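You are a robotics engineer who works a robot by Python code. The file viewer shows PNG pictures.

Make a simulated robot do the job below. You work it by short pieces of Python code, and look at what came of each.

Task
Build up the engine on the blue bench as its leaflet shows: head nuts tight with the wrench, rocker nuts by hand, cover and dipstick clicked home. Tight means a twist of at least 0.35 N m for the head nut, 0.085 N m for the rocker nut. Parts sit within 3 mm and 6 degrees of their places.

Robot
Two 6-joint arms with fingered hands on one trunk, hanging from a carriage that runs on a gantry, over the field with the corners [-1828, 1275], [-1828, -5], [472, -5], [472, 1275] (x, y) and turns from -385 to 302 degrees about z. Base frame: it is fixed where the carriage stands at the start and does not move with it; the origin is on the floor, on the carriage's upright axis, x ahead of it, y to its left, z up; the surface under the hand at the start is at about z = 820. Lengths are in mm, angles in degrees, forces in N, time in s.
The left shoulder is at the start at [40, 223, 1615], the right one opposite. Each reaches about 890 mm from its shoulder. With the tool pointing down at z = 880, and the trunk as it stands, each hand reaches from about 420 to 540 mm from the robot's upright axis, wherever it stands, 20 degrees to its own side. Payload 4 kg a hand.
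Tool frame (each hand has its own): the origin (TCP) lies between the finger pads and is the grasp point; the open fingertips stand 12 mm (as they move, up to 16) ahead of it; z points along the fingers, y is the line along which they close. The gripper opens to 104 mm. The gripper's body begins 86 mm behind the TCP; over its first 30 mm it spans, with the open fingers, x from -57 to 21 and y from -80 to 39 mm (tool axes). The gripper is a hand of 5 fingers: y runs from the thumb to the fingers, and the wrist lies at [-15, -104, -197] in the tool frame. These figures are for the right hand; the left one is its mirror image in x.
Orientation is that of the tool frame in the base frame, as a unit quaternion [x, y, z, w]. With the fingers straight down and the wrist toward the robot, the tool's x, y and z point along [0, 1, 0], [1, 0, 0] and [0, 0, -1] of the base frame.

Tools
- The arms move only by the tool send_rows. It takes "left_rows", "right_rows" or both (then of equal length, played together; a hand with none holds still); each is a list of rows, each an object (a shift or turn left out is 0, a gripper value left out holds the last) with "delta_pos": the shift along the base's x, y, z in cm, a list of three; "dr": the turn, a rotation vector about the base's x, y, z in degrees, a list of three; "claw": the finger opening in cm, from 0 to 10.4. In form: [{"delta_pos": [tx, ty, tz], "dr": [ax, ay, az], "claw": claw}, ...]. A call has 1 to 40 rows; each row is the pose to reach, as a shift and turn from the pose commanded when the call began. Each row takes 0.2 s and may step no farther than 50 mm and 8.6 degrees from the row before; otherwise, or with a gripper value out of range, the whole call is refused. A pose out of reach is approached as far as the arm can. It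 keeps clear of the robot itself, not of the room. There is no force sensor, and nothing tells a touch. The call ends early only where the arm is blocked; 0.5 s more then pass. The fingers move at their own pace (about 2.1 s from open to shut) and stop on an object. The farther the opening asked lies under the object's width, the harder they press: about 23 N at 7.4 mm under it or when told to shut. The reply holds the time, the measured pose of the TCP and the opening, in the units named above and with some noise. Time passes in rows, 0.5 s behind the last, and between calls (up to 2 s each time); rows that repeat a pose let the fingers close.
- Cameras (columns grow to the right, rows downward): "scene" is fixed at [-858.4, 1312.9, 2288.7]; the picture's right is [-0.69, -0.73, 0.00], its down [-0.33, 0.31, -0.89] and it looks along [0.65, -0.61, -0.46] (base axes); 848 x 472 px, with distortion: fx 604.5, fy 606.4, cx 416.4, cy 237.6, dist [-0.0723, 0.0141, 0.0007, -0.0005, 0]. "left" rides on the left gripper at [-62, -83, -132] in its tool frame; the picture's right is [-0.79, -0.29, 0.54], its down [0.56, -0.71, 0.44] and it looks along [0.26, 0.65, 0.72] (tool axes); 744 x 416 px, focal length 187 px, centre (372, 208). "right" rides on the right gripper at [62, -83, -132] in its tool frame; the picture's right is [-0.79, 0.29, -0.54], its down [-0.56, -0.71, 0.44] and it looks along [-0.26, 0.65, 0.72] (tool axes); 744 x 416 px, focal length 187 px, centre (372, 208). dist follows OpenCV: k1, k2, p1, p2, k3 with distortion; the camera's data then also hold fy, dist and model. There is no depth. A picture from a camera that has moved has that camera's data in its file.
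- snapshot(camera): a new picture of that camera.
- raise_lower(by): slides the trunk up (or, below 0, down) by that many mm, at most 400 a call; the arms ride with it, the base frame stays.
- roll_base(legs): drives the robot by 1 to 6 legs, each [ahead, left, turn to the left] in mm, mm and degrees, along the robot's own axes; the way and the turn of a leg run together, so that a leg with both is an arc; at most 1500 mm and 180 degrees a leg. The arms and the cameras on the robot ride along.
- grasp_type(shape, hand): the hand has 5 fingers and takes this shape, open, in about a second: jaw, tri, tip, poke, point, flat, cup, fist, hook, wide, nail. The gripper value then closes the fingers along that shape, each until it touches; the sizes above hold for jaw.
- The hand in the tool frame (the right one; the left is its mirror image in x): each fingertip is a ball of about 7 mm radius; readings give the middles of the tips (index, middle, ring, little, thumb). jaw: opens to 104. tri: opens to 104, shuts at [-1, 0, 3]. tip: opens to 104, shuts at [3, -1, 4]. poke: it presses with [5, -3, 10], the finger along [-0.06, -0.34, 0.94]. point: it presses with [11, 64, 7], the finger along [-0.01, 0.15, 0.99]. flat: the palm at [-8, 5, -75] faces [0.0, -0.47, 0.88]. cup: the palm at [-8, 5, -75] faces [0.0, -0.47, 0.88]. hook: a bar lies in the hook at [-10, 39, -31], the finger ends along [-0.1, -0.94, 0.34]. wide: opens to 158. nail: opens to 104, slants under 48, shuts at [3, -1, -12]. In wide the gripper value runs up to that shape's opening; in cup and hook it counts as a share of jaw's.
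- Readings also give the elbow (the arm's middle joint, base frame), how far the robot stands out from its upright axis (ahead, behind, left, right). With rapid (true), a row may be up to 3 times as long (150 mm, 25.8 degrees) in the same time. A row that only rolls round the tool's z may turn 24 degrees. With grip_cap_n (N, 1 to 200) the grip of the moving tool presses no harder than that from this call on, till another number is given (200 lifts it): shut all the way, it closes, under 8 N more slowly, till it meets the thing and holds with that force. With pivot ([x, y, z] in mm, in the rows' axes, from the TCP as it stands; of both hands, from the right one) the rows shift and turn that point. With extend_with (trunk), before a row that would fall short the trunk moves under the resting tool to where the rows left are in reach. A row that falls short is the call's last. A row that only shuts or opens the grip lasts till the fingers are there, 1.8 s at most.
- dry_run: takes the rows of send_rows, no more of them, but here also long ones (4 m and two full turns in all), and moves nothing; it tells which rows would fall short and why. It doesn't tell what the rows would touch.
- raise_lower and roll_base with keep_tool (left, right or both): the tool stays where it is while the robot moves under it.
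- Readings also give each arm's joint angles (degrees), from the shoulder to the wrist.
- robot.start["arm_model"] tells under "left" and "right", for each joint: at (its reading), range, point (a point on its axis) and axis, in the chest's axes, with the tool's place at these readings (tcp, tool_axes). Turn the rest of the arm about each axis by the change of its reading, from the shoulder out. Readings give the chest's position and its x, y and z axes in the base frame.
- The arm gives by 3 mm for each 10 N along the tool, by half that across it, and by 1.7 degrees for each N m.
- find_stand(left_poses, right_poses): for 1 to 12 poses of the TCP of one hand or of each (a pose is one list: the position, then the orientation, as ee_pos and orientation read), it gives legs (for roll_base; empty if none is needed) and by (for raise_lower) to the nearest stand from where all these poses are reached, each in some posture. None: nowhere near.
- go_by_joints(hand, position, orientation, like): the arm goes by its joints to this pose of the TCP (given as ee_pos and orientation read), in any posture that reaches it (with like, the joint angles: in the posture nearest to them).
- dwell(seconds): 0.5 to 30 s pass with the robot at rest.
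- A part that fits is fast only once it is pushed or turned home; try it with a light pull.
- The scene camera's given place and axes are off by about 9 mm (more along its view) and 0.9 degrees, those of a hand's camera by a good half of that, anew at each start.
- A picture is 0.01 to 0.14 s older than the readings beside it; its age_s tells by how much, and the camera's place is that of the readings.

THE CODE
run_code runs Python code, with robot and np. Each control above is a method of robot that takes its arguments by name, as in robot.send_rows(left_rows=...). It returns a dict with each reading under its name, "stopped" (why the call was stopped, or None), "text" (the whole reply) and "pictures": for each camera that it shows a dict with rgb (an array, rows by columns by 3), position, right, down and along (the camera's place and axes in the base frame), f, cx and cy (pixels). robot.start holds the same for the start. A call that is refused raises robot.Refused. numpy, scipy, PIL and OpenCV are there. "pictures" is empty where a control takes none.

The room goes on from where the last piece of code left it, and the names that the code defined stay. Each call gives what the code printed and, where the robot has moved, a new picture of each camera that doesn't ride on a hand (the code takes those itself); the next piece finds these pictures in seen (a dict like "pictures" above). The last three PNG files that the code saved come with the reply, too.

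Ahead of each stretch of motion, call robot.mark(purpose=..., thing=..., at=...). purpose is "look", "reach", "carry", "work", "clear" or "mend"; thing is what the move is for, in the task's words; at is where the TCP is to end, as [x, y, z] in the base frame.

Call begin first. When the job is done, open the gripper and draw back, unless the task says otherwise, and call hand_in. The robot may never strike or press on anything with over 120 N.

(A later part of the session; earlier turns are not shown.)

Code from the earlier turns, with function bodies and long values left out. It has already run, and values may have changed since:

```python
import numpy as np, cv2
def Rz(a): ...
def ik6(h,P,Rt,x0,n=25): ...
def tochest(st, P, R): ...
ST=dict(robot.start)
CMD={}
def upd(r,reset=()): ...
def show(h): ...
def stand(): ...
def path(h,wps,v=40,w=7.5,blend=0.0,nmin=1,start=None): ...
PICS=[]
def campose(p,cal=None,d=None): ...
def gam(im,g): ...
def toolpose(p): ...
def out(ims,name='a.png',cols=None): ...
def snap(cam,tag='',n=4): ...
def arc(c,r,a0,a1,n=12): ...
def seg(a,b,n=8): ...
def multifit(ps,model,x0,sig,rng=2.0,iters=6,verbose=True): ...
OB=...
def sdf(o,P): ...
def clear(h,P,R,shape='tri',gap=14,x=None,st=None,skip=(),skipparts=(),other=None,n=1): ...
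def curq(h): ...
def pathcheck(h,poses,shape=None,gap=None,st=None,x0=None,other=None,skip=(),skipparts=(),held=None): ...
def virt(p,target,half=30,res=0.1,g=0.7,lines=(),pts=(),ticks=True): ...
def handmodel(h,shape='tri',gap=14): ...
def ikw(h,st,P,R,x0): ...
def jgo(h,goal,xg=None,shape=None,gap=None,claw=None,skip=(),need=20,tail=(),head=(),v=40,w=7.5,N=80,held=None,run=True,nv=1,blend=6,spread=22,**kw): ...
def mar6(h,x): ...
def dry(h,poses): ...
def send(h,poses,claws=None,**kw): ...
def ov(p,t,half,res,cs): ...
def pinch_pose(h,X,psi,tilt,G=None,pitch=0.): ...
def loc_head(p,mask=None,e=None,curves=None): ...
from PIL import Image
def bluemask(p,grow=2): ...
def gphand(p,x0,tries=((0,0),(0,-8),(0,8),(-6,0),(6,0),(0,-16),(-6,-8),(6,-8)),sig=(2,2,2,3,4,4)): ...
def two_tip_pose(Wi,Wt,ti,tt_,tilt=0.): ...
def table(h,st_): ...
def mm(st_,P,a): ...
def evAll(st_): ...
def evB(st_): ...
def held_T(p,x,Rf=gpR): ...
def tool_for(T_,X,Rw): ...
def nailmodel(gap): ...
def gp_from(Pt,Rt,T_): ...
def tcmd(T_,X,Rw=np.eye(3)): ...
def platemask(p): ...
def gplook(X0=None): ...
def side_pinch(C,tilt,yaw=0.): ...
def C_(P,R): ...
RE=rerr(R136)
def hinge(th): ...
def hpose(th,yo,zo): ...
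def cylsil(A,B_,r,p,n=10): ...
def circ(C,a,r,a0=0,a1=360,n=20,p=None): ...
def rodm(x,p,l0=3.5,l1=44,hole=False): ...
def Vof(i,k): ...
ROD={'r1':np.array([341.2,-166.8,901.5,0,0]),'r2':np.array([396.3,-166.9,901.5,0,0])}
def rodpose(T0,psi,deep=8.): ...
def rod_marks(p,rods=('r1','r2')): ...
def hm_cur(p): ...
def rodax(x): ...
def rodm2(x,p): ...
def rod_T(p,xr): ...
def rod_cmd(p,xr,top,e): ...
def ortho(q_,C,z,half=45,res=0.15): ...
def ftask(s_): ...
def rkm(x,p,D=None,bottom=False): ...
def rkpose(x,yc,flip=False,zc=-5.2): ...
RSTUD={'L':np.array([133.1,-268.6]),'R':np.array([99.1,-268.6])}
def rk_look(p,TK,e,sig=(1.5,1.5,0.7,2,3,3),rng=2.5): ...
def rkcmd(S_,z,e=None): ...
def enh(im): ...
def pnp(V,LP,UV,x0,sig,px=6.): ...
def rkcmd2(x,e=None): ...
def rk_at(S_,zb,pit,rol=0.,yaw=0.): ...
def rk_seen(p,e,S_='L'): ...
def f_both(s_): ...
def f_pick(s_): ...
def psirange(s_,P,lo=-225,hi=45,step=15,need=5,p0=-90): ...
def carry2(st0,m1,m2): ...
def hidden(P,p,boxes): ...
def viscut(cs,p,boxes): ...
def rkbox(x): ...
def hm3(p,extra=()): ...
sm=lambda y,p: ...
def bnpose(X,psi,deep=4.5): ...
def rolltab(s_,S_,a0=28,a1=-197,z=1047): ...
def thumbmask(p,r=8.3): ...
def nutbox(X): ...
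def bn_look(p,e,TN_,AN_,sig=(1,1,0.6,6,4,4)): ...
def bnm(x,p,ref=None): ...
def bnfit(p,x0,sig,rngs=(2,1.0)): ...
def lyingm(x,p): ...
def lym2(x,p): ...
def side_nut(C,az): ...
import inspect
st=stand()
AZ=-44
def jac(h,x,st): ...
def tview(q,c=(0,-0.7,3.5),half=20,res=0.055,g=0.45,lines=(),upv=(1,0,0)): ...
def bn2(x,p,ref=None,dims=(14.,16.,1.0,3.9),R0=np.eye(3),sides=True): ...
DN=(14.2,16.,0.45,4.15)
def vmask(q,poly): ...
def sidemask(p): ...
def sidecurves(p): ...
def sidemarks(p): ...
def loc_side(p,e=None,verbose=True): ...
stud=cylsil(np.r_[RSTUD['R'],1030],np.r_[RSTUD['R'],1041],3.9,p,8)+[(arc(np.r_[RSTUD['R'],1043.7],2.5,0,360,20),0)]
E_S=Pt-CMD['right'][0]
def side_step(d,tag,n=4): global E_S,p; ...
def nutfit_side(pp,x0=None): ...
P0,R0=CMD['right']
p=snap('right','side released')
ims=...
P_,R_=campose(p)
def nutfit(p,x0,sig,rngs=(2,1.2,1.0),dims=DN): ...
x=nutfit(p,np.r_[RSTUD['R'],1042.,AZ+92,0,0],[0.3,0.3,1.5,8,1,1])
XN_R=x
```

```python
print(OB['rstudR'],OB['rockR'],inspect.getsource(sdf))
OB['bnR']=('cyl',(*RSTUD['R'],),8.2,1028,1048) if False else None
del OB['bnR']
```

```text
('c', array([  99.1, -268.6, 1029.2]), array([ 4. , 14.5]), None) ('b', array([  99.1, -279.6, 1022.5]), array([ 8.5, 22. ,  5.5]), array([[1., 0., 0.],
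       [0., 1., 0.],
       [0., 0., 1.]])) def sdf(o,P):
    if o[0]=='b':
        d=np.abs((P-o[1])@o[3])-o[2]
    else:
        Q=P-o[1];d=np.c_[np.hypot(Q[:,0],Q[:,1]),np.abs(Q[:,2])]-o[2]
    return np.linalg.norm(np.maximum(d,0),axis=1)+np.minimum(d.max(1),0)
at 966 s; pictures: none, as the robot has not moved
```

```python
OB['bnR']=('c',np.r_[RSTUD['R'],1038.],np.array([8.2,10.]),None)
P0,R0=CMD['right'];e_=np.array([2.2,3.9,4.5])
XT=np.r_[RSTUD['R'],1048.]
Ph,Rh=bnpose(XT,-10.7,deep=-14)
x1=ikw('right',st,*C_(Ph,Rh),np.array([8,59,72.5,92,-73,-68.]));print(x1)
ps=jgo('right',C_(Ph,Rh),xg=x1,shape='tip',gap=26,head=[(P0+[-6,6,20],R0)],need=14,run=False,N=100,skip=('rstudR',))
print(dry('right',ps),len(ps))
print([clear('right',a+e_,b,handmodel('right','tip',28),skip=('rstudR',))[:3] for a,b in ps])
for psi in (13,-17,-47,-77,-107,-137,-167):
    for top,dp in ((1048,5.5),(1044,4)):
        P,R=bnpose(np.r_[RSTUD['R'],top],psi,dp);x=ikw('right',st,*C_(P,R),x1 if psi>-60 else x)
        print(psi,top,np.round(x),round(mar6('right',x)),clear('right',P,R,handmodel('right','tip',22),x=x,st=st,skip=('rstudR','bnR'),n=3))
```

```text
[  2.2  60.9  75.5  93.7 -65.7 -62.9]
plan (0.23333333333333428, (10.8, 'bnR', 'thumbtip'), 22) {'margin': 34.5, 'clear': (7.9, 'bnR', 'indextip', 21), 'jump': 8, 'n': 22, 'x': array([  1.9,  61.1,  75.9,  93.7, -65.5, -62.6])}
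(True, 'every row is in reach') 22
[(16.1, 'bnR', 'indextip'), (16.1, 'bnR', 'ring'), (22.9, 'bnR', 'little'), (39.5, 'bnR', 'little'), (57.0, 'bnR', 'little'), (71.8, 'bnR', 'little'), (83.6, 'bnR', 'little'), (92.8, 'bnR', 'little'), (95.9, 'bnR', 'thumb'), (92.9, 'bnR', 'thumb'), (87.6, 'rockL', 'thumbtip'), (81.1, 'rockL', 'thumbtip'), (72.5, 'bnR', 'thumbtip'), (63.1, 'bnR', 'thumbtip'), (53.2, 'bnR', 'thumbtip'), (43.3, 'bnR', 'thumbtip'), (33.6, 'bnR', 'thumbtip'), (24.9, 'bnR', 'thumbtip'), (17.8, 'bnR', 'thumbtip'), (12.7, 'bnR', 'thumbtip'), (10.9, 'bnR', 'thumbtip'), (11.0, 'bnR', 'thumbtip')]
13 1048 [ 22.  50.  56.  83. -90. -92.] 25 [(2.0, 'rstudL', 'index'), (8.4, 'rockL', 'indextip'), (9.3, 'rockR', 'thumbtip')]
13 1044 [ 22.  50.  55.  82. -90. -92.] 25 [(1.1, 'rstudL', 'index'), (6.2, 'rockL', 'indextip'), (7.1, 'rockR', 'thumbtip')]
-17 1048 [ -0.  60.  76.  91. -60. -58.] 55 [(4.3, 'rstudL', 'index'), (8.6, 'rockL', 'indextip'), (8.9, 'rockR', 'thumbtip')]
-17 1044 [ -0.  59.  76.  91. -60. -58.] 55 [(3.5, 'rstudL', 'index'), (6.5, 'rockL', 'indextip'), (6.8, 'rockR', 'thumbtip')]
-47 1048 [-16.  63.  91.  67. -38.  -7.] 50 [(7.3, 'rockR', 'thumbtip'), (7.7, 'noseR', 'thumbtip'), (11.7, 'rockL', 'indextip')]
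-47 1044 [-16.  63.  91.  67. -38.  -7.] 50 [(4.9, 'rockR', 'thumbtip'), (5.3, 'noseR', 'thumbtip'), (9.9, 'rockL', 'indextip')]
-77 1048 [-18.  56.  97.  29. -46.  43.] 47 [(6.9, 'noseR', 'thumbtip'), (6.9, 'rockR', 'indextip'), (17.7, 'rodR', 'indextip')]
-77 1044 [-17.  55.  96.  29. -46.  42.] 48 [(4.4, 'noseR', 'thumbtip'), (4.4, 'rockR', 'indextip'), (15.3, 'rodR', 'indextip')]
-107 1048 [ -9.  44.  96.  10. -69.  67.] 46 [(6.9, 'noseR', 'thumbtip'), (6.9, 'rockR', 'indextip'), (17.3, 'rockL', 'thumbtip')]
-107 1044 [ -9.  44.  96.  10. -68.  66.] 47 [(4.4, 'noseR', 'thumbtip'), (4.4, 'rockR', 'indextip'), (15.6, 'rodR', 'indextip')]
-137 1048 [  3.  34.  89.  -3. -88.  84.] 27 [(7.7, 'rockR', 'thumbtip'), (8.4, 'noseR', 'thumbtip'), (10.6, 'rstudL', 'thumb')]
-137 1044 [  3.  34.  89.  -3. -88.  84.] 27 [(5.3, 'rockR', 'thumbtip'), (6.1, 'noseR', 'thumbtip'), (9.4, 'rockL', 'thumbtip')]
-167 1048 [  15.   28.   76.   -9. -103.  103.] 12 [(3.0, 'rstudL', 'thumb'), (9.1, 'rockL', 'thumbtip'), (9.3, 'rockR', 'thumbtip')]
-167 1044 [  15.   28.   76.   -9. -103.  103.] 12 [(2.1, 'rstudL', 'thumb'), (6.9, 'rockL', 'thumbtip'), (7.1, 'rockR', 'thumbtip')]
at 966 s; pictures: scene
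```

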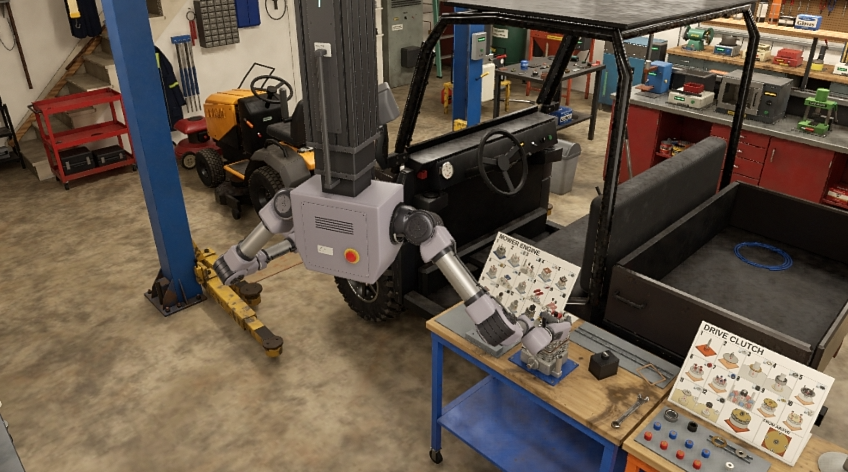

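```python
robot.mark(purpose='reach',thing='first rocker nut: pinch from above to screw it on',at=[float(v) for v in bnpose(XT,-10.7,5.5)[0]])
send('right',ps,[30]*6+[26]*(len(ps)-6));upd(robot.dwell(seconds=0.5));show('right')
p=snap('right','bnR hover')
def nb(k,top): return nutbox(np.r_[RSTUD[k],top]) if False else []
Pt,Rt=loc_head(p,e=e_,curves=hm3(p)+sidemarks(p));print(p['d'])
x=nutfit(p,XN_R,[0.4,0.4,1.0,5,1,1])
out([ov(p,np.r_[RSTUD['R'],1040],20,0.06,bn2(x,p,None,DN)),ov(p,[116,-245,1010],66.6,0.2,hm3(p)+sidemarks(p))])
```

```text
right t 971.4 P [  97.6 -273.1 1066.2] err [1.3 2.7 5.3] rerr [-0.2  0.2  0.7] psi -23.7 tilt 0.3 gap 27.9 q [  0.5  62.4  77.6  95.  -64.6 -62.3]
fit [-0.05 -0.02 -0.14  0.05 -0.07 -0.13] sd [0.27 0.3  0.23 0.08 0.07 0.05] n 315 / 396 med 0.23
tool by camera [  98.5 -272.4 1064.8] minus reading [ 0.9  0.7 -1.4] minus cmd [2.2 3.4 3.9]
[-0.7  0.5 -0.6  0.3 -0.4 -0.5]
fit [  99.68 -268.9  1039.76   45.84   -0.74   -1.29] sd [0.17 0.26 0.49 1.18 0.61 0.54] med [0.12]
Traceback (most recent call last):
  File "code615", line 7, in <module>
    out([ov(p,np.r_[RSTUD['R'],1040],20,0.06,bn2(x,p,None,DN)),ov(p,[116,-245,1010],66.6,0.2,hm3(p)+sidemarks(p))])
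    ~~~^^^^^^^^^^^^^^^^^^^^^^^^^^^^^^^^^^^^^^^^^^^^^^^^^^^^^^^^^^^^^^^^^^^^^^^^^^^^^^^^^^^^^^^^^^^^^^^^^^^^^^^^^^^^
  File "code14", line 42, in out
    Image.fromarray(np.vstack([np.hstack(ims[i:i+cols]) for i in range(0,len(ims),cols)])).save(name)
                               ~~~~~~~~~^^^^^^^^^^^^^^^
ValueError: all the input array dimensions except for the concatenation axis must match exactly, but along dimension 0, the array at index 0 has size 666 and the array at index 1 has size 665
at 971 s; pictures: scene
```

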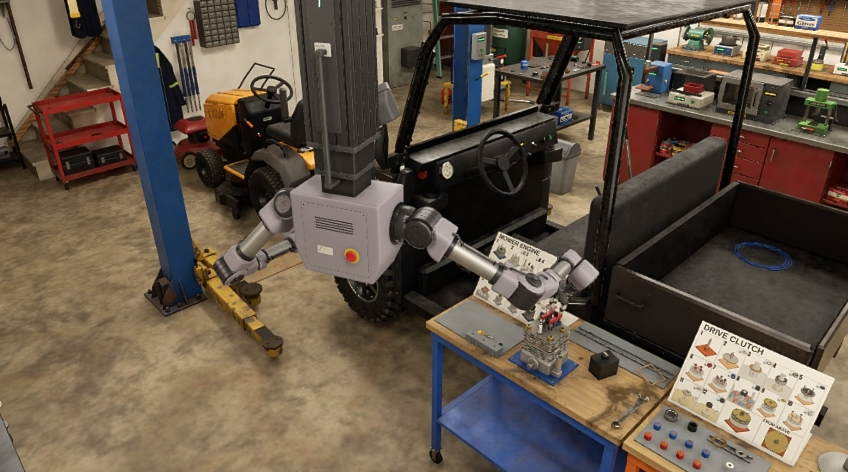

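```python
_out0=out
def out(ims,name='a.png',cols=None):
    h=max(i.shape[0] for i in ims);w=max(i.shape[1] for i in ims)
    _out0([np.pad(i,((0,h-i.shape[0]),(0,w-i.shape[1]),(0,0))) for i in ims],name,cols)
out([ov(p,np.r_[RSTUD['R'],1040],20,0.06,bn2(x,p,None,DN)),ov(p,[116,-245,1010],66.6,0.2,hm3(p)+sidemarks(p))])
```

```text
at 971 s; pictures: a.png
```

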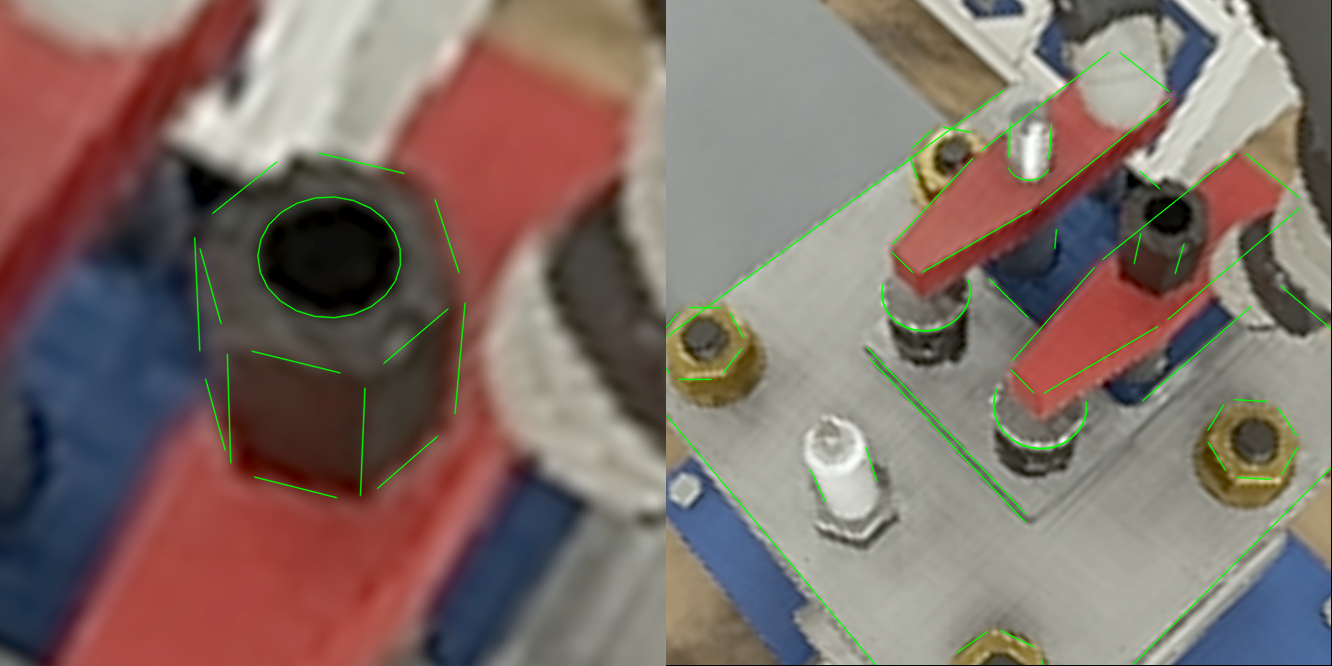

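```python
GN2=np.array([2.9,-1.2,3.4])
EP={'R':{-14:np.array([2.2,3.4,3.9]),-134:np.array([2.2,3.4,3.9])}}
AXN={'R':np.array([99.4,-268.75])}
def e_psi(k,psi):
    ks=sorted(EP[k]);return np.array([np.interp(psi,ks,[EP[k][a][j] for a in ks]) for j in range(3)])
def npose(k,psi,z):
    P,R=pinch_pose('right',np.r_[AXN[k],z],psi,0,G=GN2);return P-e_psi(k,psi),RE.T@R
def prof(deg,w):
    n=int(np.ceil(abs(deg)/w+0.9));v=np.ones(n);v[0]=0.6;v[-1]=0.45;return np.cumsum(v)/v.sum()
def turn_rows(k,a,b,z0,z1,w): return [npose(k,a+(b-a)*s,z0+(z1-z0)*s) for s in prof(b-a,w)]
ps=path('right',[npose('R',-14,1043.0)],v=8,nmin=3);cl=[24]*len(ps)
ps+=[ps[-1]];cl+=[11]
robot.mark(purpose='work',thing='first rocker nut: screw down by hand',at=[float(v) for v in ps[-1][0]+e_])
send('right',ps,cl,grip_cap_n=8);show('right');print(ST['right_fingertips'])
p=snap('right','bnR grip');Pt,Rt=loc_head(p,e=e_psi('R',-14),curves=hm3(p)+sidemarks(p))
p['mask']=thumbmask(p);x=nutfit(p,np.r_[99.6,-268.9,1039.8,46,0,0],[0.4,0.4,0.7,5,1,1])
out([virt(p,np.r_[RSTUD['R'],1040],20,0.06),ov(p,np.r_[RSTUD['R'],1040],20,0.06,bn2(x,p,None,DN))])
```

```text
right t 973.4 P [  99.4 -272.  1047.8] err [2.4 3.3 5.3] rerr [-0.3  0.   1. ] psi -26.7 tilt 0.2 gap 11.3 q [ -0.1  60.3  76.9  92.7 -62.1 -60.6]
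[[6.2, 12.4, 3.8], [-10.1, -4.4, -48.2], [-26.0, -7.6, -55.1], [-42.0, -10.0, -62.8], [-0.3, -13.7, 2.7]]
fit [ 0.22 -0.38 -0.12  0.11  0.01 -0.05] sd [0.24 0.27 0.2  0.08 0.07 0.05] n 308 / 382 med 0.22
tool by camera [ 100.  -272.4 1046.3] minus reading [ 0.6 -0.4 -1.5] minus cmd [3.1 2.9 3.8]
fit [  99.71 -269.19 1039.71   44.81   -1.29    0.2 ] sd [0.17 0.26 0.41 1.2  0.6  0.64] med [0.1]
at 973 s; pictures: scene, a.png
```

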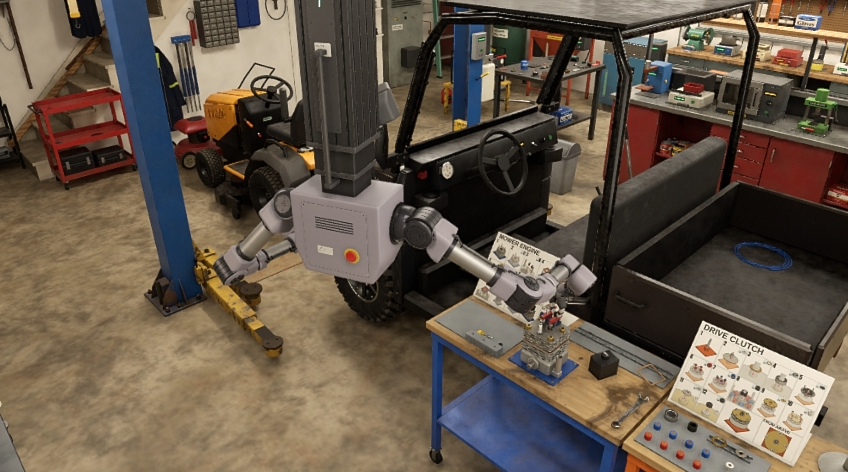

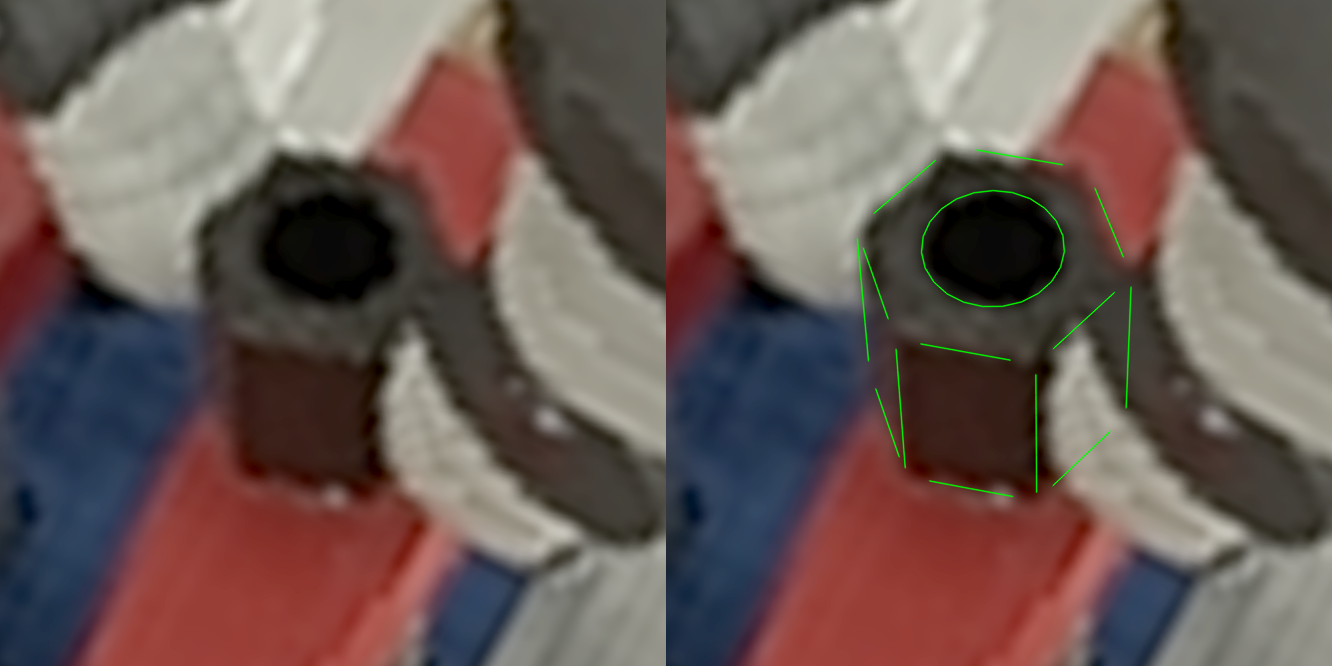

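```python
print(Rt.T@(x[:3]-Pt))
EP['R'][-14]=np.array([2.6,3.2,3.9]);EP['R'][-134]=np.array([2.6,3.2,3.9])
ss=prof(120,8.3)
ps=[npose('R',-14-120*s,1043.0-1.3*min(1,s*4)-0.3*s) for s in ss]
ps+=[npose('R',-134,1042.5),npose('R',-134,1044.2)]
send('right',ps);upd(robot.dwell(seconds=0.5));show('right');print(ST['right_fingertips'])
p=snap('right','bnR end1');Pt,Rt=loc_head(p,e=e_psi('R',-134)+[1,0,0],curves=hm3(p)+sidemarks(p));print(p['d'])
p['mask']=thumbmask(p);x=nutfit(p,np.r_[99.6,-268.9,1039.8,46,0,0],[0.4,0.4,1.0,5,1,1]);print(Rt.T@(x[:3]-Pt))
out([ov(p,np.r_[RSTUD['R'],1040],20,0.06,bn2(x,p,None,DN)),ov(p,[116,-245,1010],66.6,0.2,hm3(p)+sidemarks(p))])
```

```text
[ 2.6 -1.7  6.6]
right t 978.0 P [  95.8 -266.5 1048. ] err [1.6 3.7 4.3] rerr [0.2 0.3 0.8] psi -146.9 tilt 0.6 gap 10.7 q [  0.9  35.3  92.3  -1.4 -87.8  81.7]
[[6.5, 10.7, 4.8], [-10.1, -3.6, -53.3], [-25.4, -6.0, -60.4], [-41.3, -8.6, -66.9], [-0.1, -14.3, 3.3]]
fit [ 0.22 -0.05  0.14 -0.01  0.06 -0.03] sd [0.26 0.2  0.17 0.06 0.08 0.05] n 271 / 351 med 0.21
tool by camera [  95.2 -268.1 1048.9] minus reading [-0.6 -1.6  0.9] minus cmd [1.  2.1 5.2]
[-0.2 -2.6  1.1  0.   0.3 -0.1]
fit [  99.02 -268.47 1040.79   55.35    0.33    0.78] sd [0.32 0.08 0.45 1.27 0.58 0.62] med [0.1]
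[ 2.5 -3.   8. ]
at 978 s; pictures: scene, a.png
```

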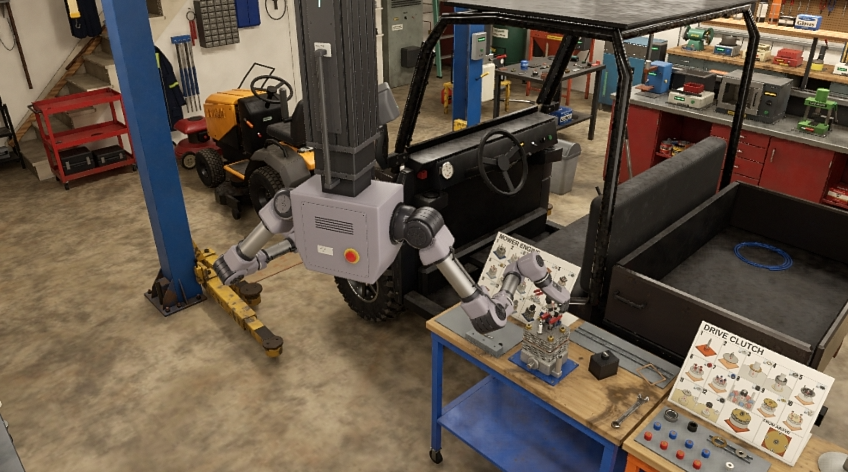

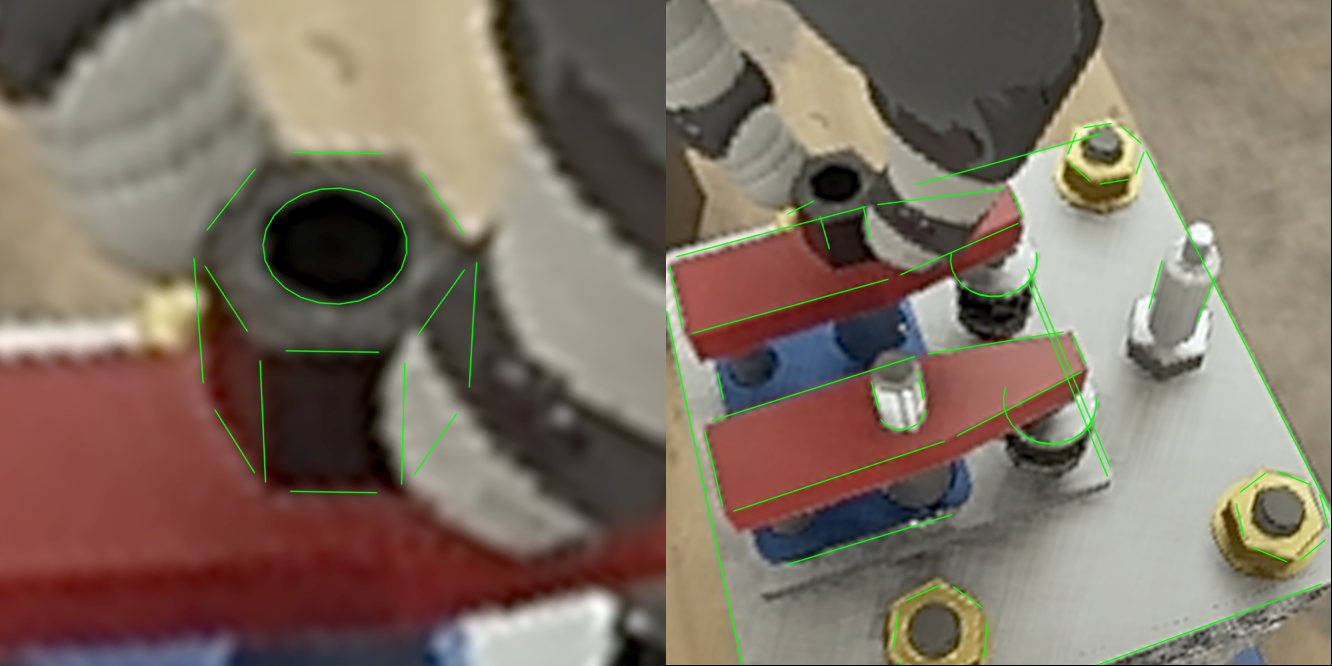

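```python
EP['R']={-14:np.array([2.8,3.1,3.9]),-134:np.array([0.8,2.0,5.4])};AXN['R']=np.array([99.2,-268.65])
def run_strokes(k,n,z,dz,a=-14,b=-134,opening=24,shut=11,cap=8,wf=12,wb=19):
    """starts gripped at b; ends gripped at b"""
    seqs=[]
    for i in range(n):
        s=[((CMD['right'] if i==0 else seqs[-1][-1][0]),opening)]+[(q,opening) for q in turn_rows(k,b,a,z,z,wb)]
        s+=[(s[-1][0],shut)]+[(q,shut) for q in turn_rows(k,a,b,z,z+dz,wf)];z+=dz;seqs.append(s)
    ch=[]
    for s in seqs+[None]:
        if s is None or len(ch)+len(s)>40:
            r=send('right',[c[0] for c in ch],[c[1] for c in ch],rapid=True,grip_cap_n=cap);ch=[]
            print('t',ST['t'],'gap',ST['right_finger_gap'],ST['right_fingertips'][0],ST['right_fingertips'][4])
            if r.get('stopped'): break
        if s is not None: ch+=s
    return z
def nut_look(k,psi,zc,ang=None,extra=None):
    global p
    upd(robot.dwell(seconds=0.5));show('right');p=snap('right','bn'+k+' end')
    Pt,Rt=loc_head(p,e=e_psi(k,psi),curves=hm3(p)+(sidemarks(p) if k=='R' else sidemarks(p)[3:]));p['mask']=thumbmask(p)
    x=nutfit(p,np.r_[RSTUD[k],zc,(psi+9 if ang is None else ang),0,0],[0.05,0.05,1.5,8,0.3,0.3]);print('in tool',Rt.T@(x[:3]-Pt),'flat-psi',(x[3]-psi+30)%60-30)
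    out([virt(p,np.r_[RSTUD[k],zc],20,0.06),ov(p,np.r_[RSTUD[k],zc],20,0.06,bn2(x,p,None,DN))]);return x
zt=run_strokes('R',4,1043.4,-0.3)
x=nut_look('R',-134,1039.5)
```

```text
t 984.5 gap 13.8 [7.2, 11.6, 4.7] [0.4, -14.2, 1.9]
t 991.0 gap 14.3 [6.1, 10.7, 2.4] [-1.3, -13.2, 2.3]
t 996.9 gap 11.7 [6.2, 10.8, 3.8] [-0.4, -12.3, 2.6]
t 1003.0 gap 12.6 [6.2, 10.8, 3.8] [-0.2, -13.3, 2.1]
right t 1003.5 P [  96.7 -265.9 1045.9] err [0.9 3.  5.7] rerr [ 0.  -0.   0.9] psi -146.7 tilt 0.3 gap 12.7 q [  0.8  35.   92.3  -1.5 -87.5  81.9]
fit [ 0.14 -0.04 -0.09  0.01  0.04  0.  ] sd [0.26 0.21 0.19 0.06 0.08 0.05] n 260 / 341 med 0.23
tool by camera [  96.7 -267.8 1046.4] minus reading [ 0.  -1.9  0.5] minus cmd [0.9 1.  6.2]
fit [  99.1  -268.54 1039.06 -124.58    0.02    0.13] sd [0.05 0.04 0.13 1.34 0.27 0.28] med [0.1]
in tool [ 1.9 -1.6  7.4] flat-psi 9.423021198649622
at 1004 s; pictures: scene, a.png
```

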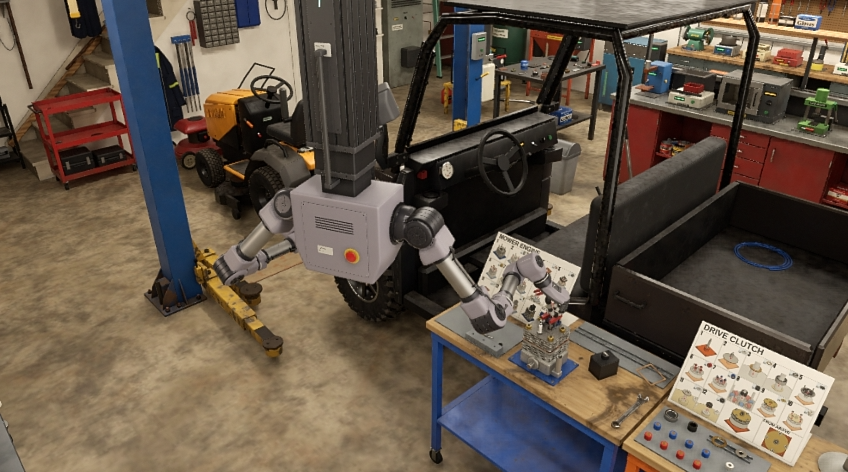

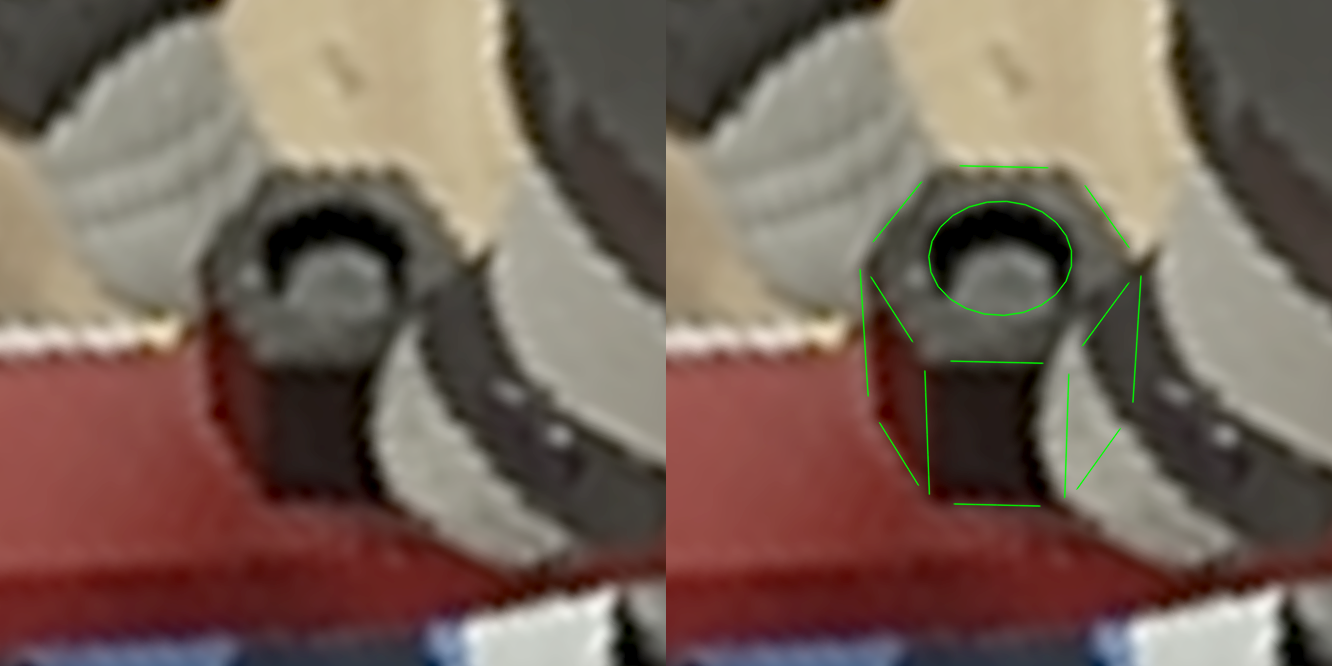

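```python
EP['R'][-134]=np.array([0.8,1.3,6.0])
zt=run_strokes('R',6,1042.5,-0.36)
x=nut_look('R',-134,1036.8)
```

```text
t 1009.5 gap 11.5 [7.4, 12.6, 3.7] [0.5, -13.7, 3.1]
t 1015.2 gap 14.2 [6.6, 12.0, 4.4] [-0.1, -13.0, 2.1]
t 1021.3 gap 15.1 [5.1, 10.7, 2.7] [-1.1, -11.7, 2.2]
t 1027.5 gap 14.2 [5.1, 10.7, 2.7] [-1.1, -11.7, 2.2]
t 1033.5 gap 12.5 [6.1, 10.8, 4.4] [0.7, -13.1, 2.1]
t 1039.4 gap 11.8 [7.1, 12.9, 3.9] [-0.5, -13.4, 3.2]
right t 1039.9 P [  97.2 -264.4 1041.9] err [1.4 3.8 4.2] rerr [-0.1  0.2  0.8] psi -146.9 tilt 0.3 gap 11.4 q [  0.8  34.6  91.9  -2.2 -87.3  81.9]
fit [ 0.15 -0.12  0.04  0.01  0.03 -0.06] sd [0.26 0.2  0.18 0.06 0.08 0.05] n 258 / 335 med 0.22
tool by camera [  96.9 -266.8 1043.4] minus reading [-0.3 -2.4  1.5] minus cmd [1.1 1.4 5.7]
fit [  99.09 -268.55 1036.85 -122.34    0.08   -0.01] sd [0.05 0.04 0.13 1.42 0.28 0.28] med [0.17]
in tool [ 2.8 -0.9  6.5] flat-psi 11.655781414857657
at 1040 s; pictures: scene, a.png
```

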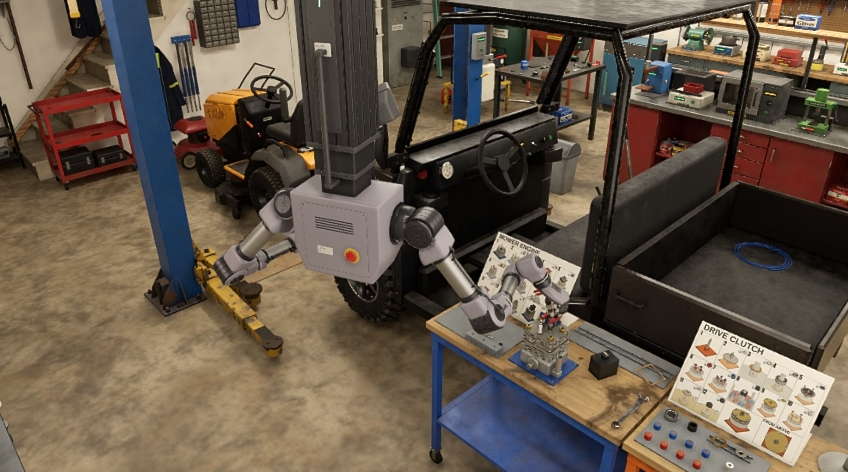

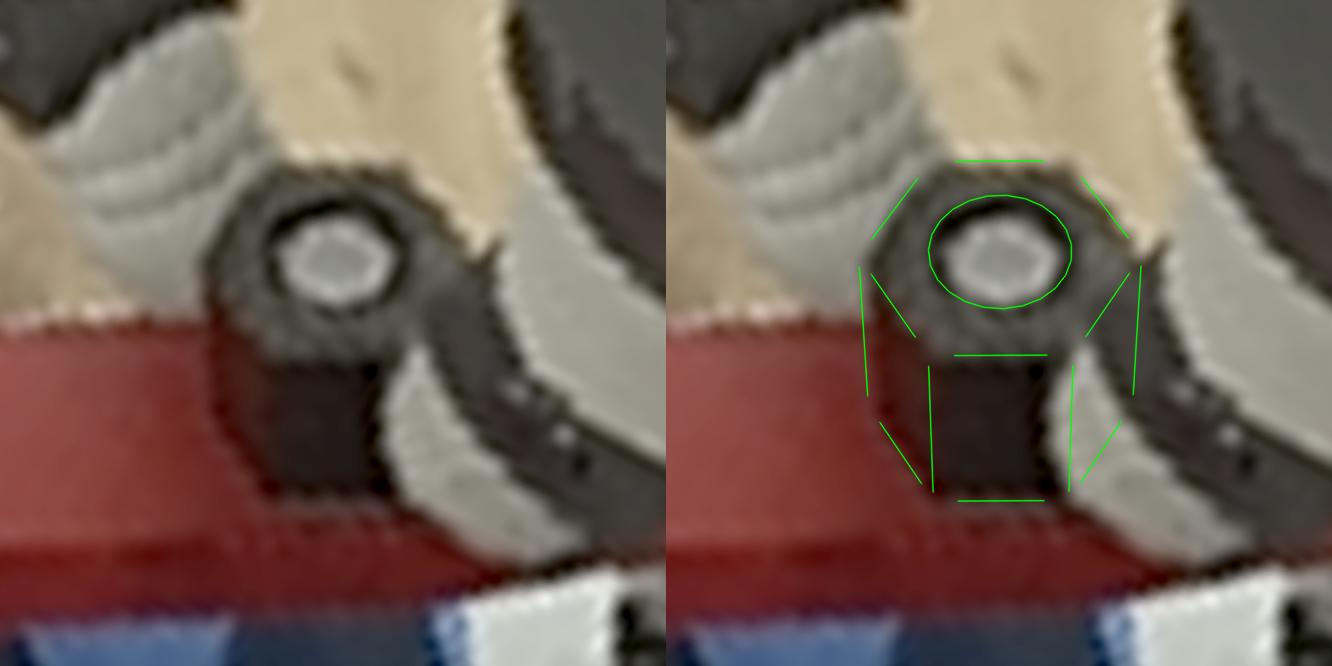

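```python
zt=run_strokes('R',2,1040.4,-0.2,cap=10,shut=10.5,wf=11)
x=nut_look('R',-134,1036.1)
```

```text
t 1046.6 gap 13.5 [5.6, 10.6, 3.1] [0.1, -11.7, 2.3]
t 1052.9 gap 12.7 [6.4, 11.5, 4.3] [-1.2, -12.1, 2.2]
right t 1053.4 P [  96.2 -263.9 1043. ] err [0.4 4.3 5.6] rerr [ 0.2 -0.1  0.4] psi -147.2 tilt 0.5 gap 11.4 q [  0.6  34.9  92.   -1.6 -87.5  82.2]
fit [ 0.12 -0.09 -0.07  0.02  0.03 -0.02] sd [0.25 0.2  0.16 0.06 0.08 0.05] n 266 / 345 med 0.19
tool by camera [  95.2 -265.4 1043.5] minus reading [-1.  -1.5  0.5] minus cmd [-0.6  2.7  6.1]
fit [  99.09 -268.55 1035.79 -100.23    0.27    0.38] sd [0.05 0.05 0.15 1.74 0.29 0.28] med [0.21]
in tool [ 4.8 -1.5  7.6] flat-psi -26.234411305323235
at 1053 s; pictures: scene, a.png
```

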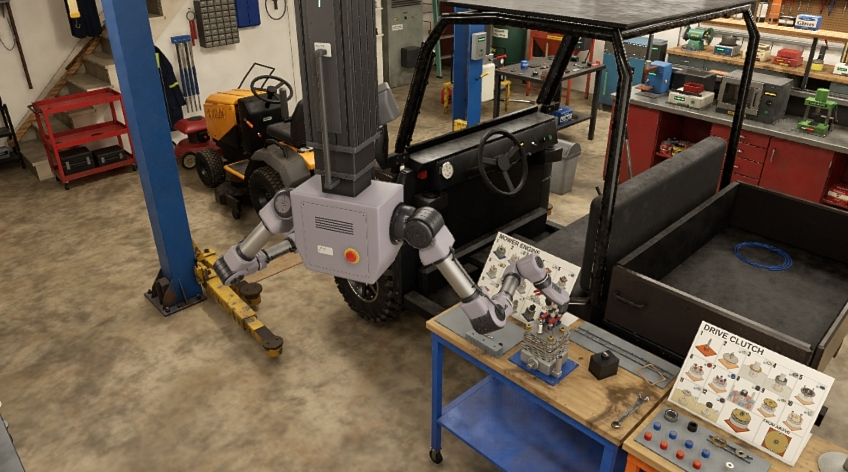

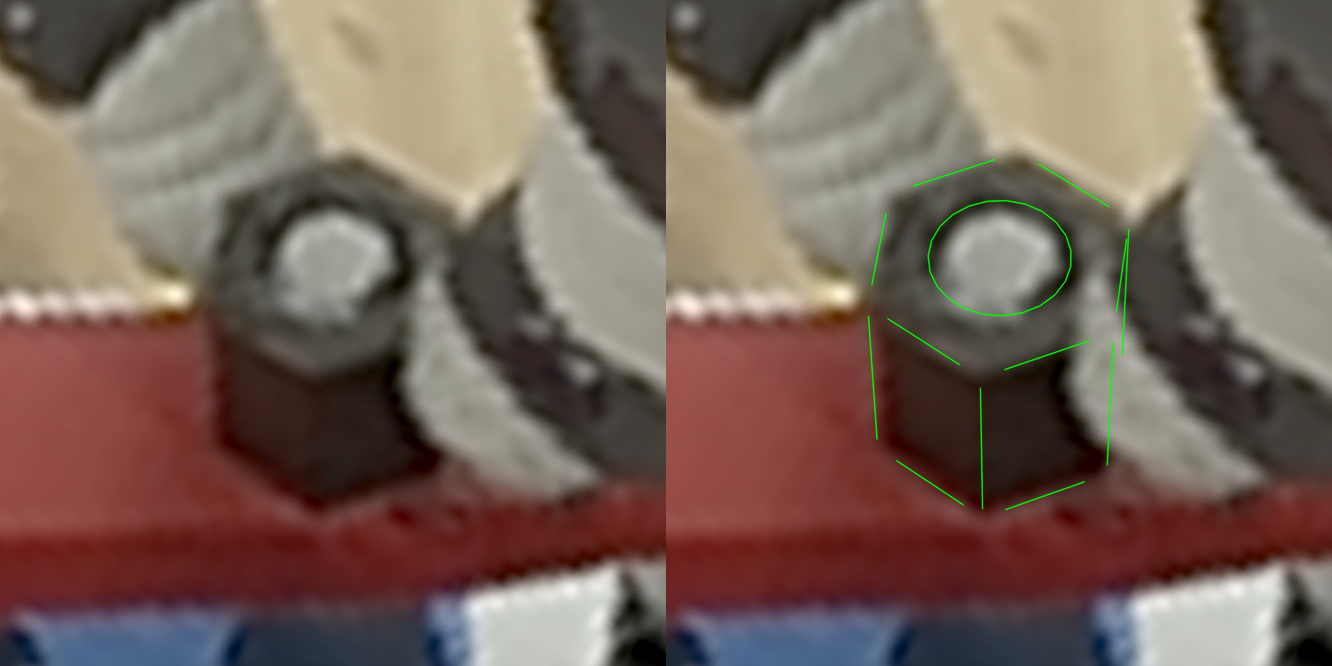

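```python
def final_twist(k,b,a,c,z,shut=8,cap=20,opening=24):
    s=[(CMD['right'],opening)]+[(q,opening) for q in turn_rows(k,b,a,z,z,8.4)]
    s+=[(s[-1][0],shut)]*2+[(q,shut) for q in turn_rows(k,a,c,z,z,6)]
    send('right',[q[0] for q in s],[q[1] for q in s],grip_cap_n=cap);print(ST['right_fingertips'])
final_twist('R',-134,-104,-144,1039.6)
x=nut_look('R',-144,1035.8,ang=-104)
```

```text
[[5.7, 10.4, 3.6], [-9.6, -2.6, -57.4], [-26.4, -4.7, -64.9], [-42.8, -5.7, -70.8], [-2.2, -9.2, 2.5]]
right t 1059.2 P [  96.6 -262.2 1041. ] err [0.4 5.5 4. ] rerr [0.4 0.3 0.5] psi -157.2 tilt 0.8 gap 8.9 q [  4.8  31.9  88.2  -5.3 -93.2  87.7]
fit [ 0.16 -0.22 -0.24  0.03  0.08 -0.09] sd [0.25 0.2  0.16 0.06 0.08 0.05] n 255 / 335 med 0.27
tool by camera [  95.5 -264.6 1042.2] minus reading [-1.1 -2.4  1.2] minus cmd [-0.7  3.2  5.2]
fit [  99.09 -268.57 1035.95 -100.24   -0.12    0.02] sd [0.05 0.04 0.14 1.07 0.28 0.28] med [0.12]
in tool [ 5.2 -1.9  6.1] flat-psi -16.23983698514681
at 1059 s; pictures: scene, a.png
```

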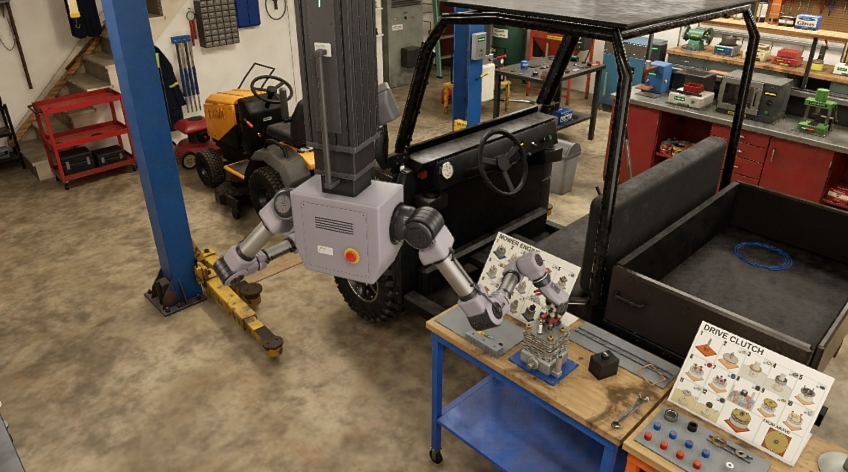

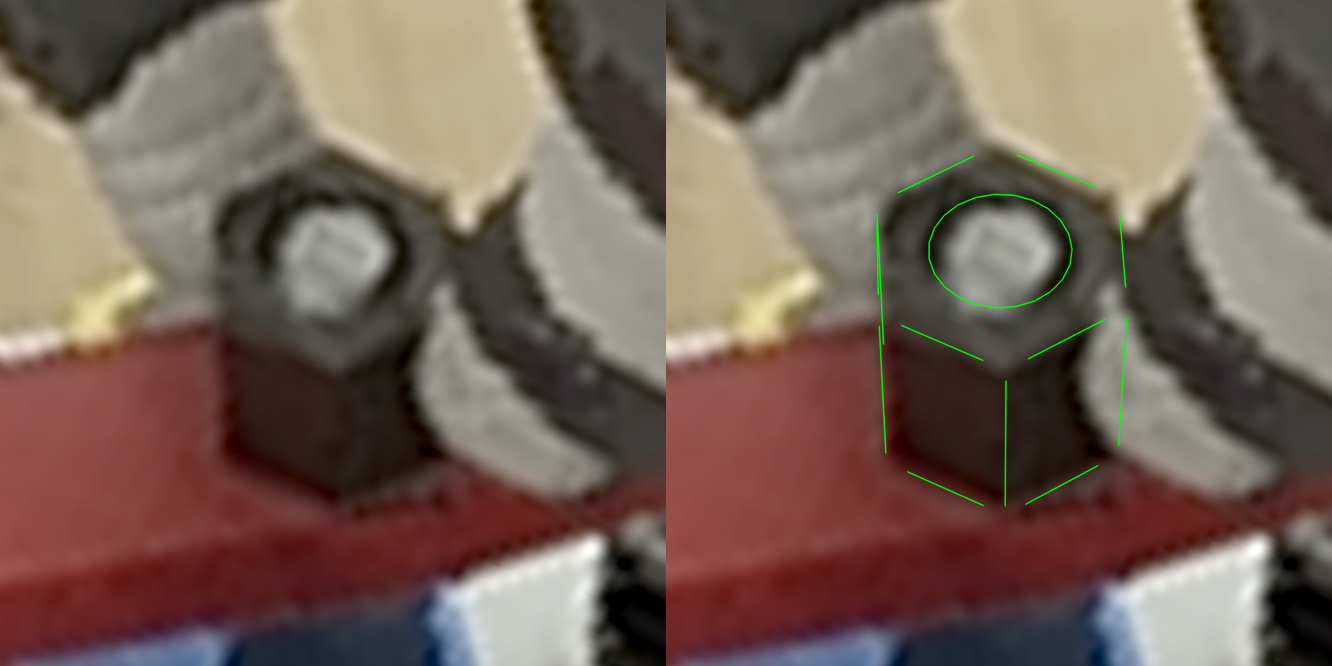

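```python
OB['bnR']=('c',np.r_[RSTUD['R'],1036.],np.array([8.2,8.]),None)
print(OB['holder'],OB['dip'],OB['blk2'])
st=stand();x0=curq('right');print(st,x0)
X2=np.array([284.5,-201.2,840.5])
for psi in (-150,-158,-165,-172,-180,-188):
    P,R=pinch_pose('right',X2-[0,0,4],psi,0,G=GN2);p_,r_=tochest(st,*C_(P,R));x,e=ik6('right',p_,r_,x0,80)
    print(psi,np.round(x),round(e,1),round(mar6('right',x)),clear('right',P,R,handmodel('right','tip',22),x=x,st=st,skip=('blk2',),n=4))
for psi in (-10,-20,-30,-40,-130,-140,-150,-160):
    P,R=pinch_pose('right',np.r_[RSTUD['L'],1040],psi,0,G=GN2);p_,r_=tochest(st,*C_(P,R));x,e=ik6('right',p_,r_,x0 if psi<-90 else np.array([0,60,76,91,-60,-58.]),80)
    print(psi,np.round(x),round(e,1),round(mar6('right',x)),clear('right',P,R,handmodel('right','tip',22),x=x,st=st,skip=('rstudL',),n=2))
```

```text
('b', array([ 342.5, -167.5,  834. ]), array([82.5, 20.5, 14. ]), array([[1., 0., 0.],
       [0., 1., 0.],
       [0., 0., 1.]])) ('b', array([ 370., -190.,  830.]), array([50., 12.,  8.]), array([[1., 0., 0.],
       [0., 1., 0.],
       [0., 0., 1.]])) ('c', array([ 284.6, -202. ,  832. ]), array([8.5, 9. ]), None)
(460.5, 347.9, np.float64(-66.11604456510331), 1497.9) [  4.8  31.9  88.2  -5.3 -93.2  87.7]
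-150 [ 15.   1.  47. -38. -72. 113.] 0.0 13 [(-3.7, 'holder', 'thumb'), (4.9, 'tray', 'indextip'), (7.9, 'table', 'indextip'), (9.4, 'dip', 'thumb')]
-158 [ 18.   1.  42. -36. -75. 119.] 0.0 12 [(-1.1, 'holder', 'thumb'), (4.9, 'tray', 'indextip'), (7.9, 'table', 'indextip'), (8.7, 'dip', 'thumb')]
-165 [ 21.   1.  38. -34. -77. 125.] 0.0 12 [(1.3, 'holder', 'thumb'), (4.9, 'tray', 'indextip'), (7.9, 'table', 'indextip'), (8.1, 'dip', 'thumb')]
-172 [ 24.   1.  33. -31. -79. 131.] 0.0 13 [(3.8, 'holder', 'thumb'), (4.9, 'tray', 'indextip'), (7.8, 'dip', 'thumb'), (7.9, 'table', 'indextip')]
-180 [ 29.   1.  25. -28. -80. 138.] 0.0 13 [(4.3, 'holder', 'index'), (4.9, 'tray', 'indextip'), (7.9, 'dip', 'thumb'), (7.9, 'table', 'indextip')]
-188 [ 37.   2.  10. -25. -77. 146.] 0.0 8 [(0.5, 'holder', 'index'), (4.9, 'tray', 'indextip'), (7.9, 'table', 'indextip'), (8.7, 'dip', 'thumb')]
-10 [  4.  55.  78.  86. -66. -60.] 0.0 49 [(-0.7, 'bnR', 'thumb'), (3.4, 'rstudR', 'thumb')]
-20 [ -2.  57.  83.  84. -57. -47.] 0.0 58 [(1.6, 'bnR', 'thumb'), (5.8, 'rstudR', 'thumb')]
-30 [ -7.  58.  88.  77. -49. -32.] 0.0 56 [(4.6, 'bnR', 'thumb'), (5.7, 'rockL', 'thumbtip')]
-40 [-11.  58.  92.  67. -44. -15.] 0.0 52 [(5.0, 'rockL', 'thumbtip'), (5.7, 'noseL', 'thumbtip')]
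-130 [  3.  30.  91.  -6. -87.  78.] 0.0 28 [(4.9, 'rockL', 'thumbtip'), (5.4, 'noseL', 'thumbtip')]
-140 [  7.  27.  88. -10. -92.  84.] 0.0 23 [(5.3, 'bnR', 'index'), (5.4, 'rockL', 'thumbtip')]
-150 [ 11.  26.  84. -12. -97.  91.] 0.0 18 [(1.6, 'bnR', 'index'), (5.8, 'rstudR', 'index')]
-160 [  14.   24.   79.  -13. -102.   98.] 0.0 13 [(-1.6, 'bnR', 'index'), (2.5, 'rstudR', 'index')]
at 1059 s; pictures: none, as the robot has not moved
```

```python
e_=np.array([2.0,2.5,5.5])
P0,R0=CMD['right']
Ph,Rh=C_(*pinch_pose('right',X2+[0,0,20],-174,0,G=GN2))
Pl,Rl_=npose('R',-144,1039.6)
wps=[(Pl+[0,0,26],Rl_),(np.array([190,-240,1062.]),Rz(-12)@Rl_),(np.r_[Ph[:2]+[-14,-4],1000.],Rz(-26)@Rl_),(Ph+[0,0,50],Rh),(Ph,Rh)]
ps=path('right',wps,v=38,w=7.5,blend=14)
hm24=handmodel('right','tip',24)
print([(clear('right',a+e_,b,hm24,skip=('rstudR',))[:3]) for a,b in ps]);print(pathcheck('right',ps,'tip',24,skip=('rstudR','bnR')),dry('right',ps))
```

```text
[(9.3, 'bnR', 'indextip'), (15.3, 'bnR', 'indextip'), (20.8, 'rstudL', 'indextip'), (44.0, 'rstudL', 'index'), (53.2, 'nutFL', 'indextip'), (58.0, 'nutFL', 'index'), (56.1, 'nutFL', 'index'), (52.1, 'head', 'index'), (48.0, 'holder', 'thumbtip'), (21.0, 'holder', 'thumbtip'), (10.1, 'holder', 'thumbtip')]
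{'margin': 6.0, 'clear': (8.2, 'blk2', 'thumbtip', 10), 'jump': 10, 'n': 11, 'x': array([ 21.6,   1.2,  42.4, -30.1, -85.9, 129. ])} (True, 'every row is in reach')
at 1059 s; pictures: scene
```

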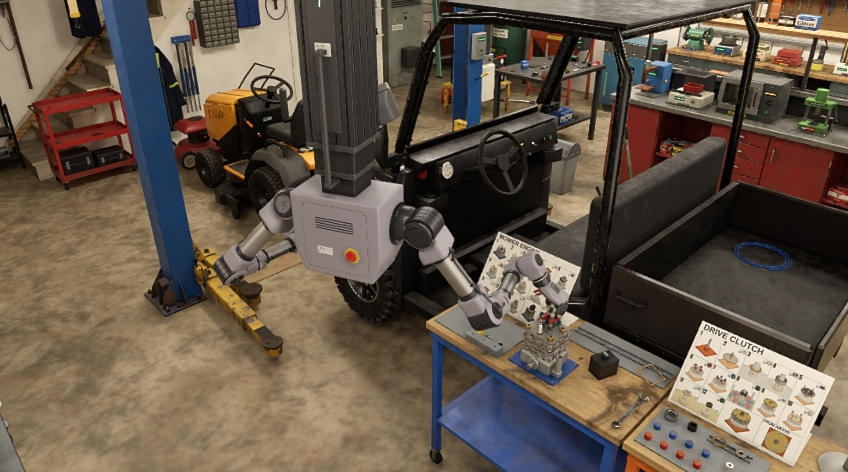

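```python
head=[(P0,R0),(Pl+[0,0,8],Rl_),(Pl+[0,0,22],Rl_)]
wps=[(Pl+[6,2,36],Rz(-1)@Rl_),(np.array([190,-240,1064.]),Rz(-11)@Rl_),(np.r_[Ph[:2]+[-14,-4],1000.],Rz(-24)@Rl_),(Ph+[0,0,50],Rh),(Ph,Rh)]
ps=head+path('right',wps,v=34,w=7.5,blend=10,start=head[-1])
print(pathcheck('right',ps,'tip',24,skip=('rstudR','bnR')))
robot.mark(purpose='reach',thing='second rocker nut',at=[float(v) for v in pinch_pose('right',X2-[0,0,4.5],-174,0,G=GN2)[0]])
send('right',ps,[24]*len(ps));upd(robot.dwell(seconds=0.5));show('right')
p=snap('right','blk2 hover')
Image.fromarray(gam(cv2.resize(p['rgb'],None,fx=2,fy=2,interpolation=cv2.INTER_CUBIC),0.75)).save('a.png')
x=np.r_[284.5,-201.2,832.5,22.1,0,0]
hold=[(seg((262,-188,847),(420,-188,847),20),0),(seg((262,-147,847),(420,-147,847),20),0),(seg((260,-186,847),(260,-149,847),10),0)]+[(arc(np.r_[v[:2],847],3.5,0,360,16),0) for v in (ROD.values() if isinstance(ROD,dict) else ROD)]
out([ov(p,x[:3],20,0.06,bn2(x,p,None,DN)),ov(p,[300,-190,840],66,0.2,hold+bn2(x,p,None,DN))],'b.png');print(toolpose(p)[0]-CMD['right'][0])
```

```text
{'margin': 6.6, 'clear': (0.6, 'rockR', 'thumbtip', 0), 'jump': 9, 'n': 15, 'x': array([ 21.6,   1.2,  42.4, -30.1, -85.9, 129. ])}
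right t 1064.2 P [ 284.  -198.4  863.9] err [2.3 2.3 5.5] rerr [0.  0.  0.4] psi 172.8 tilt 0.4 gap 24.6 q [ 20.2   1.   45.5 -30.4 -87.3 127.8]
[2.6 1.9 4.5]
at 1064 s; pictures: scene, a.png, b.png
```

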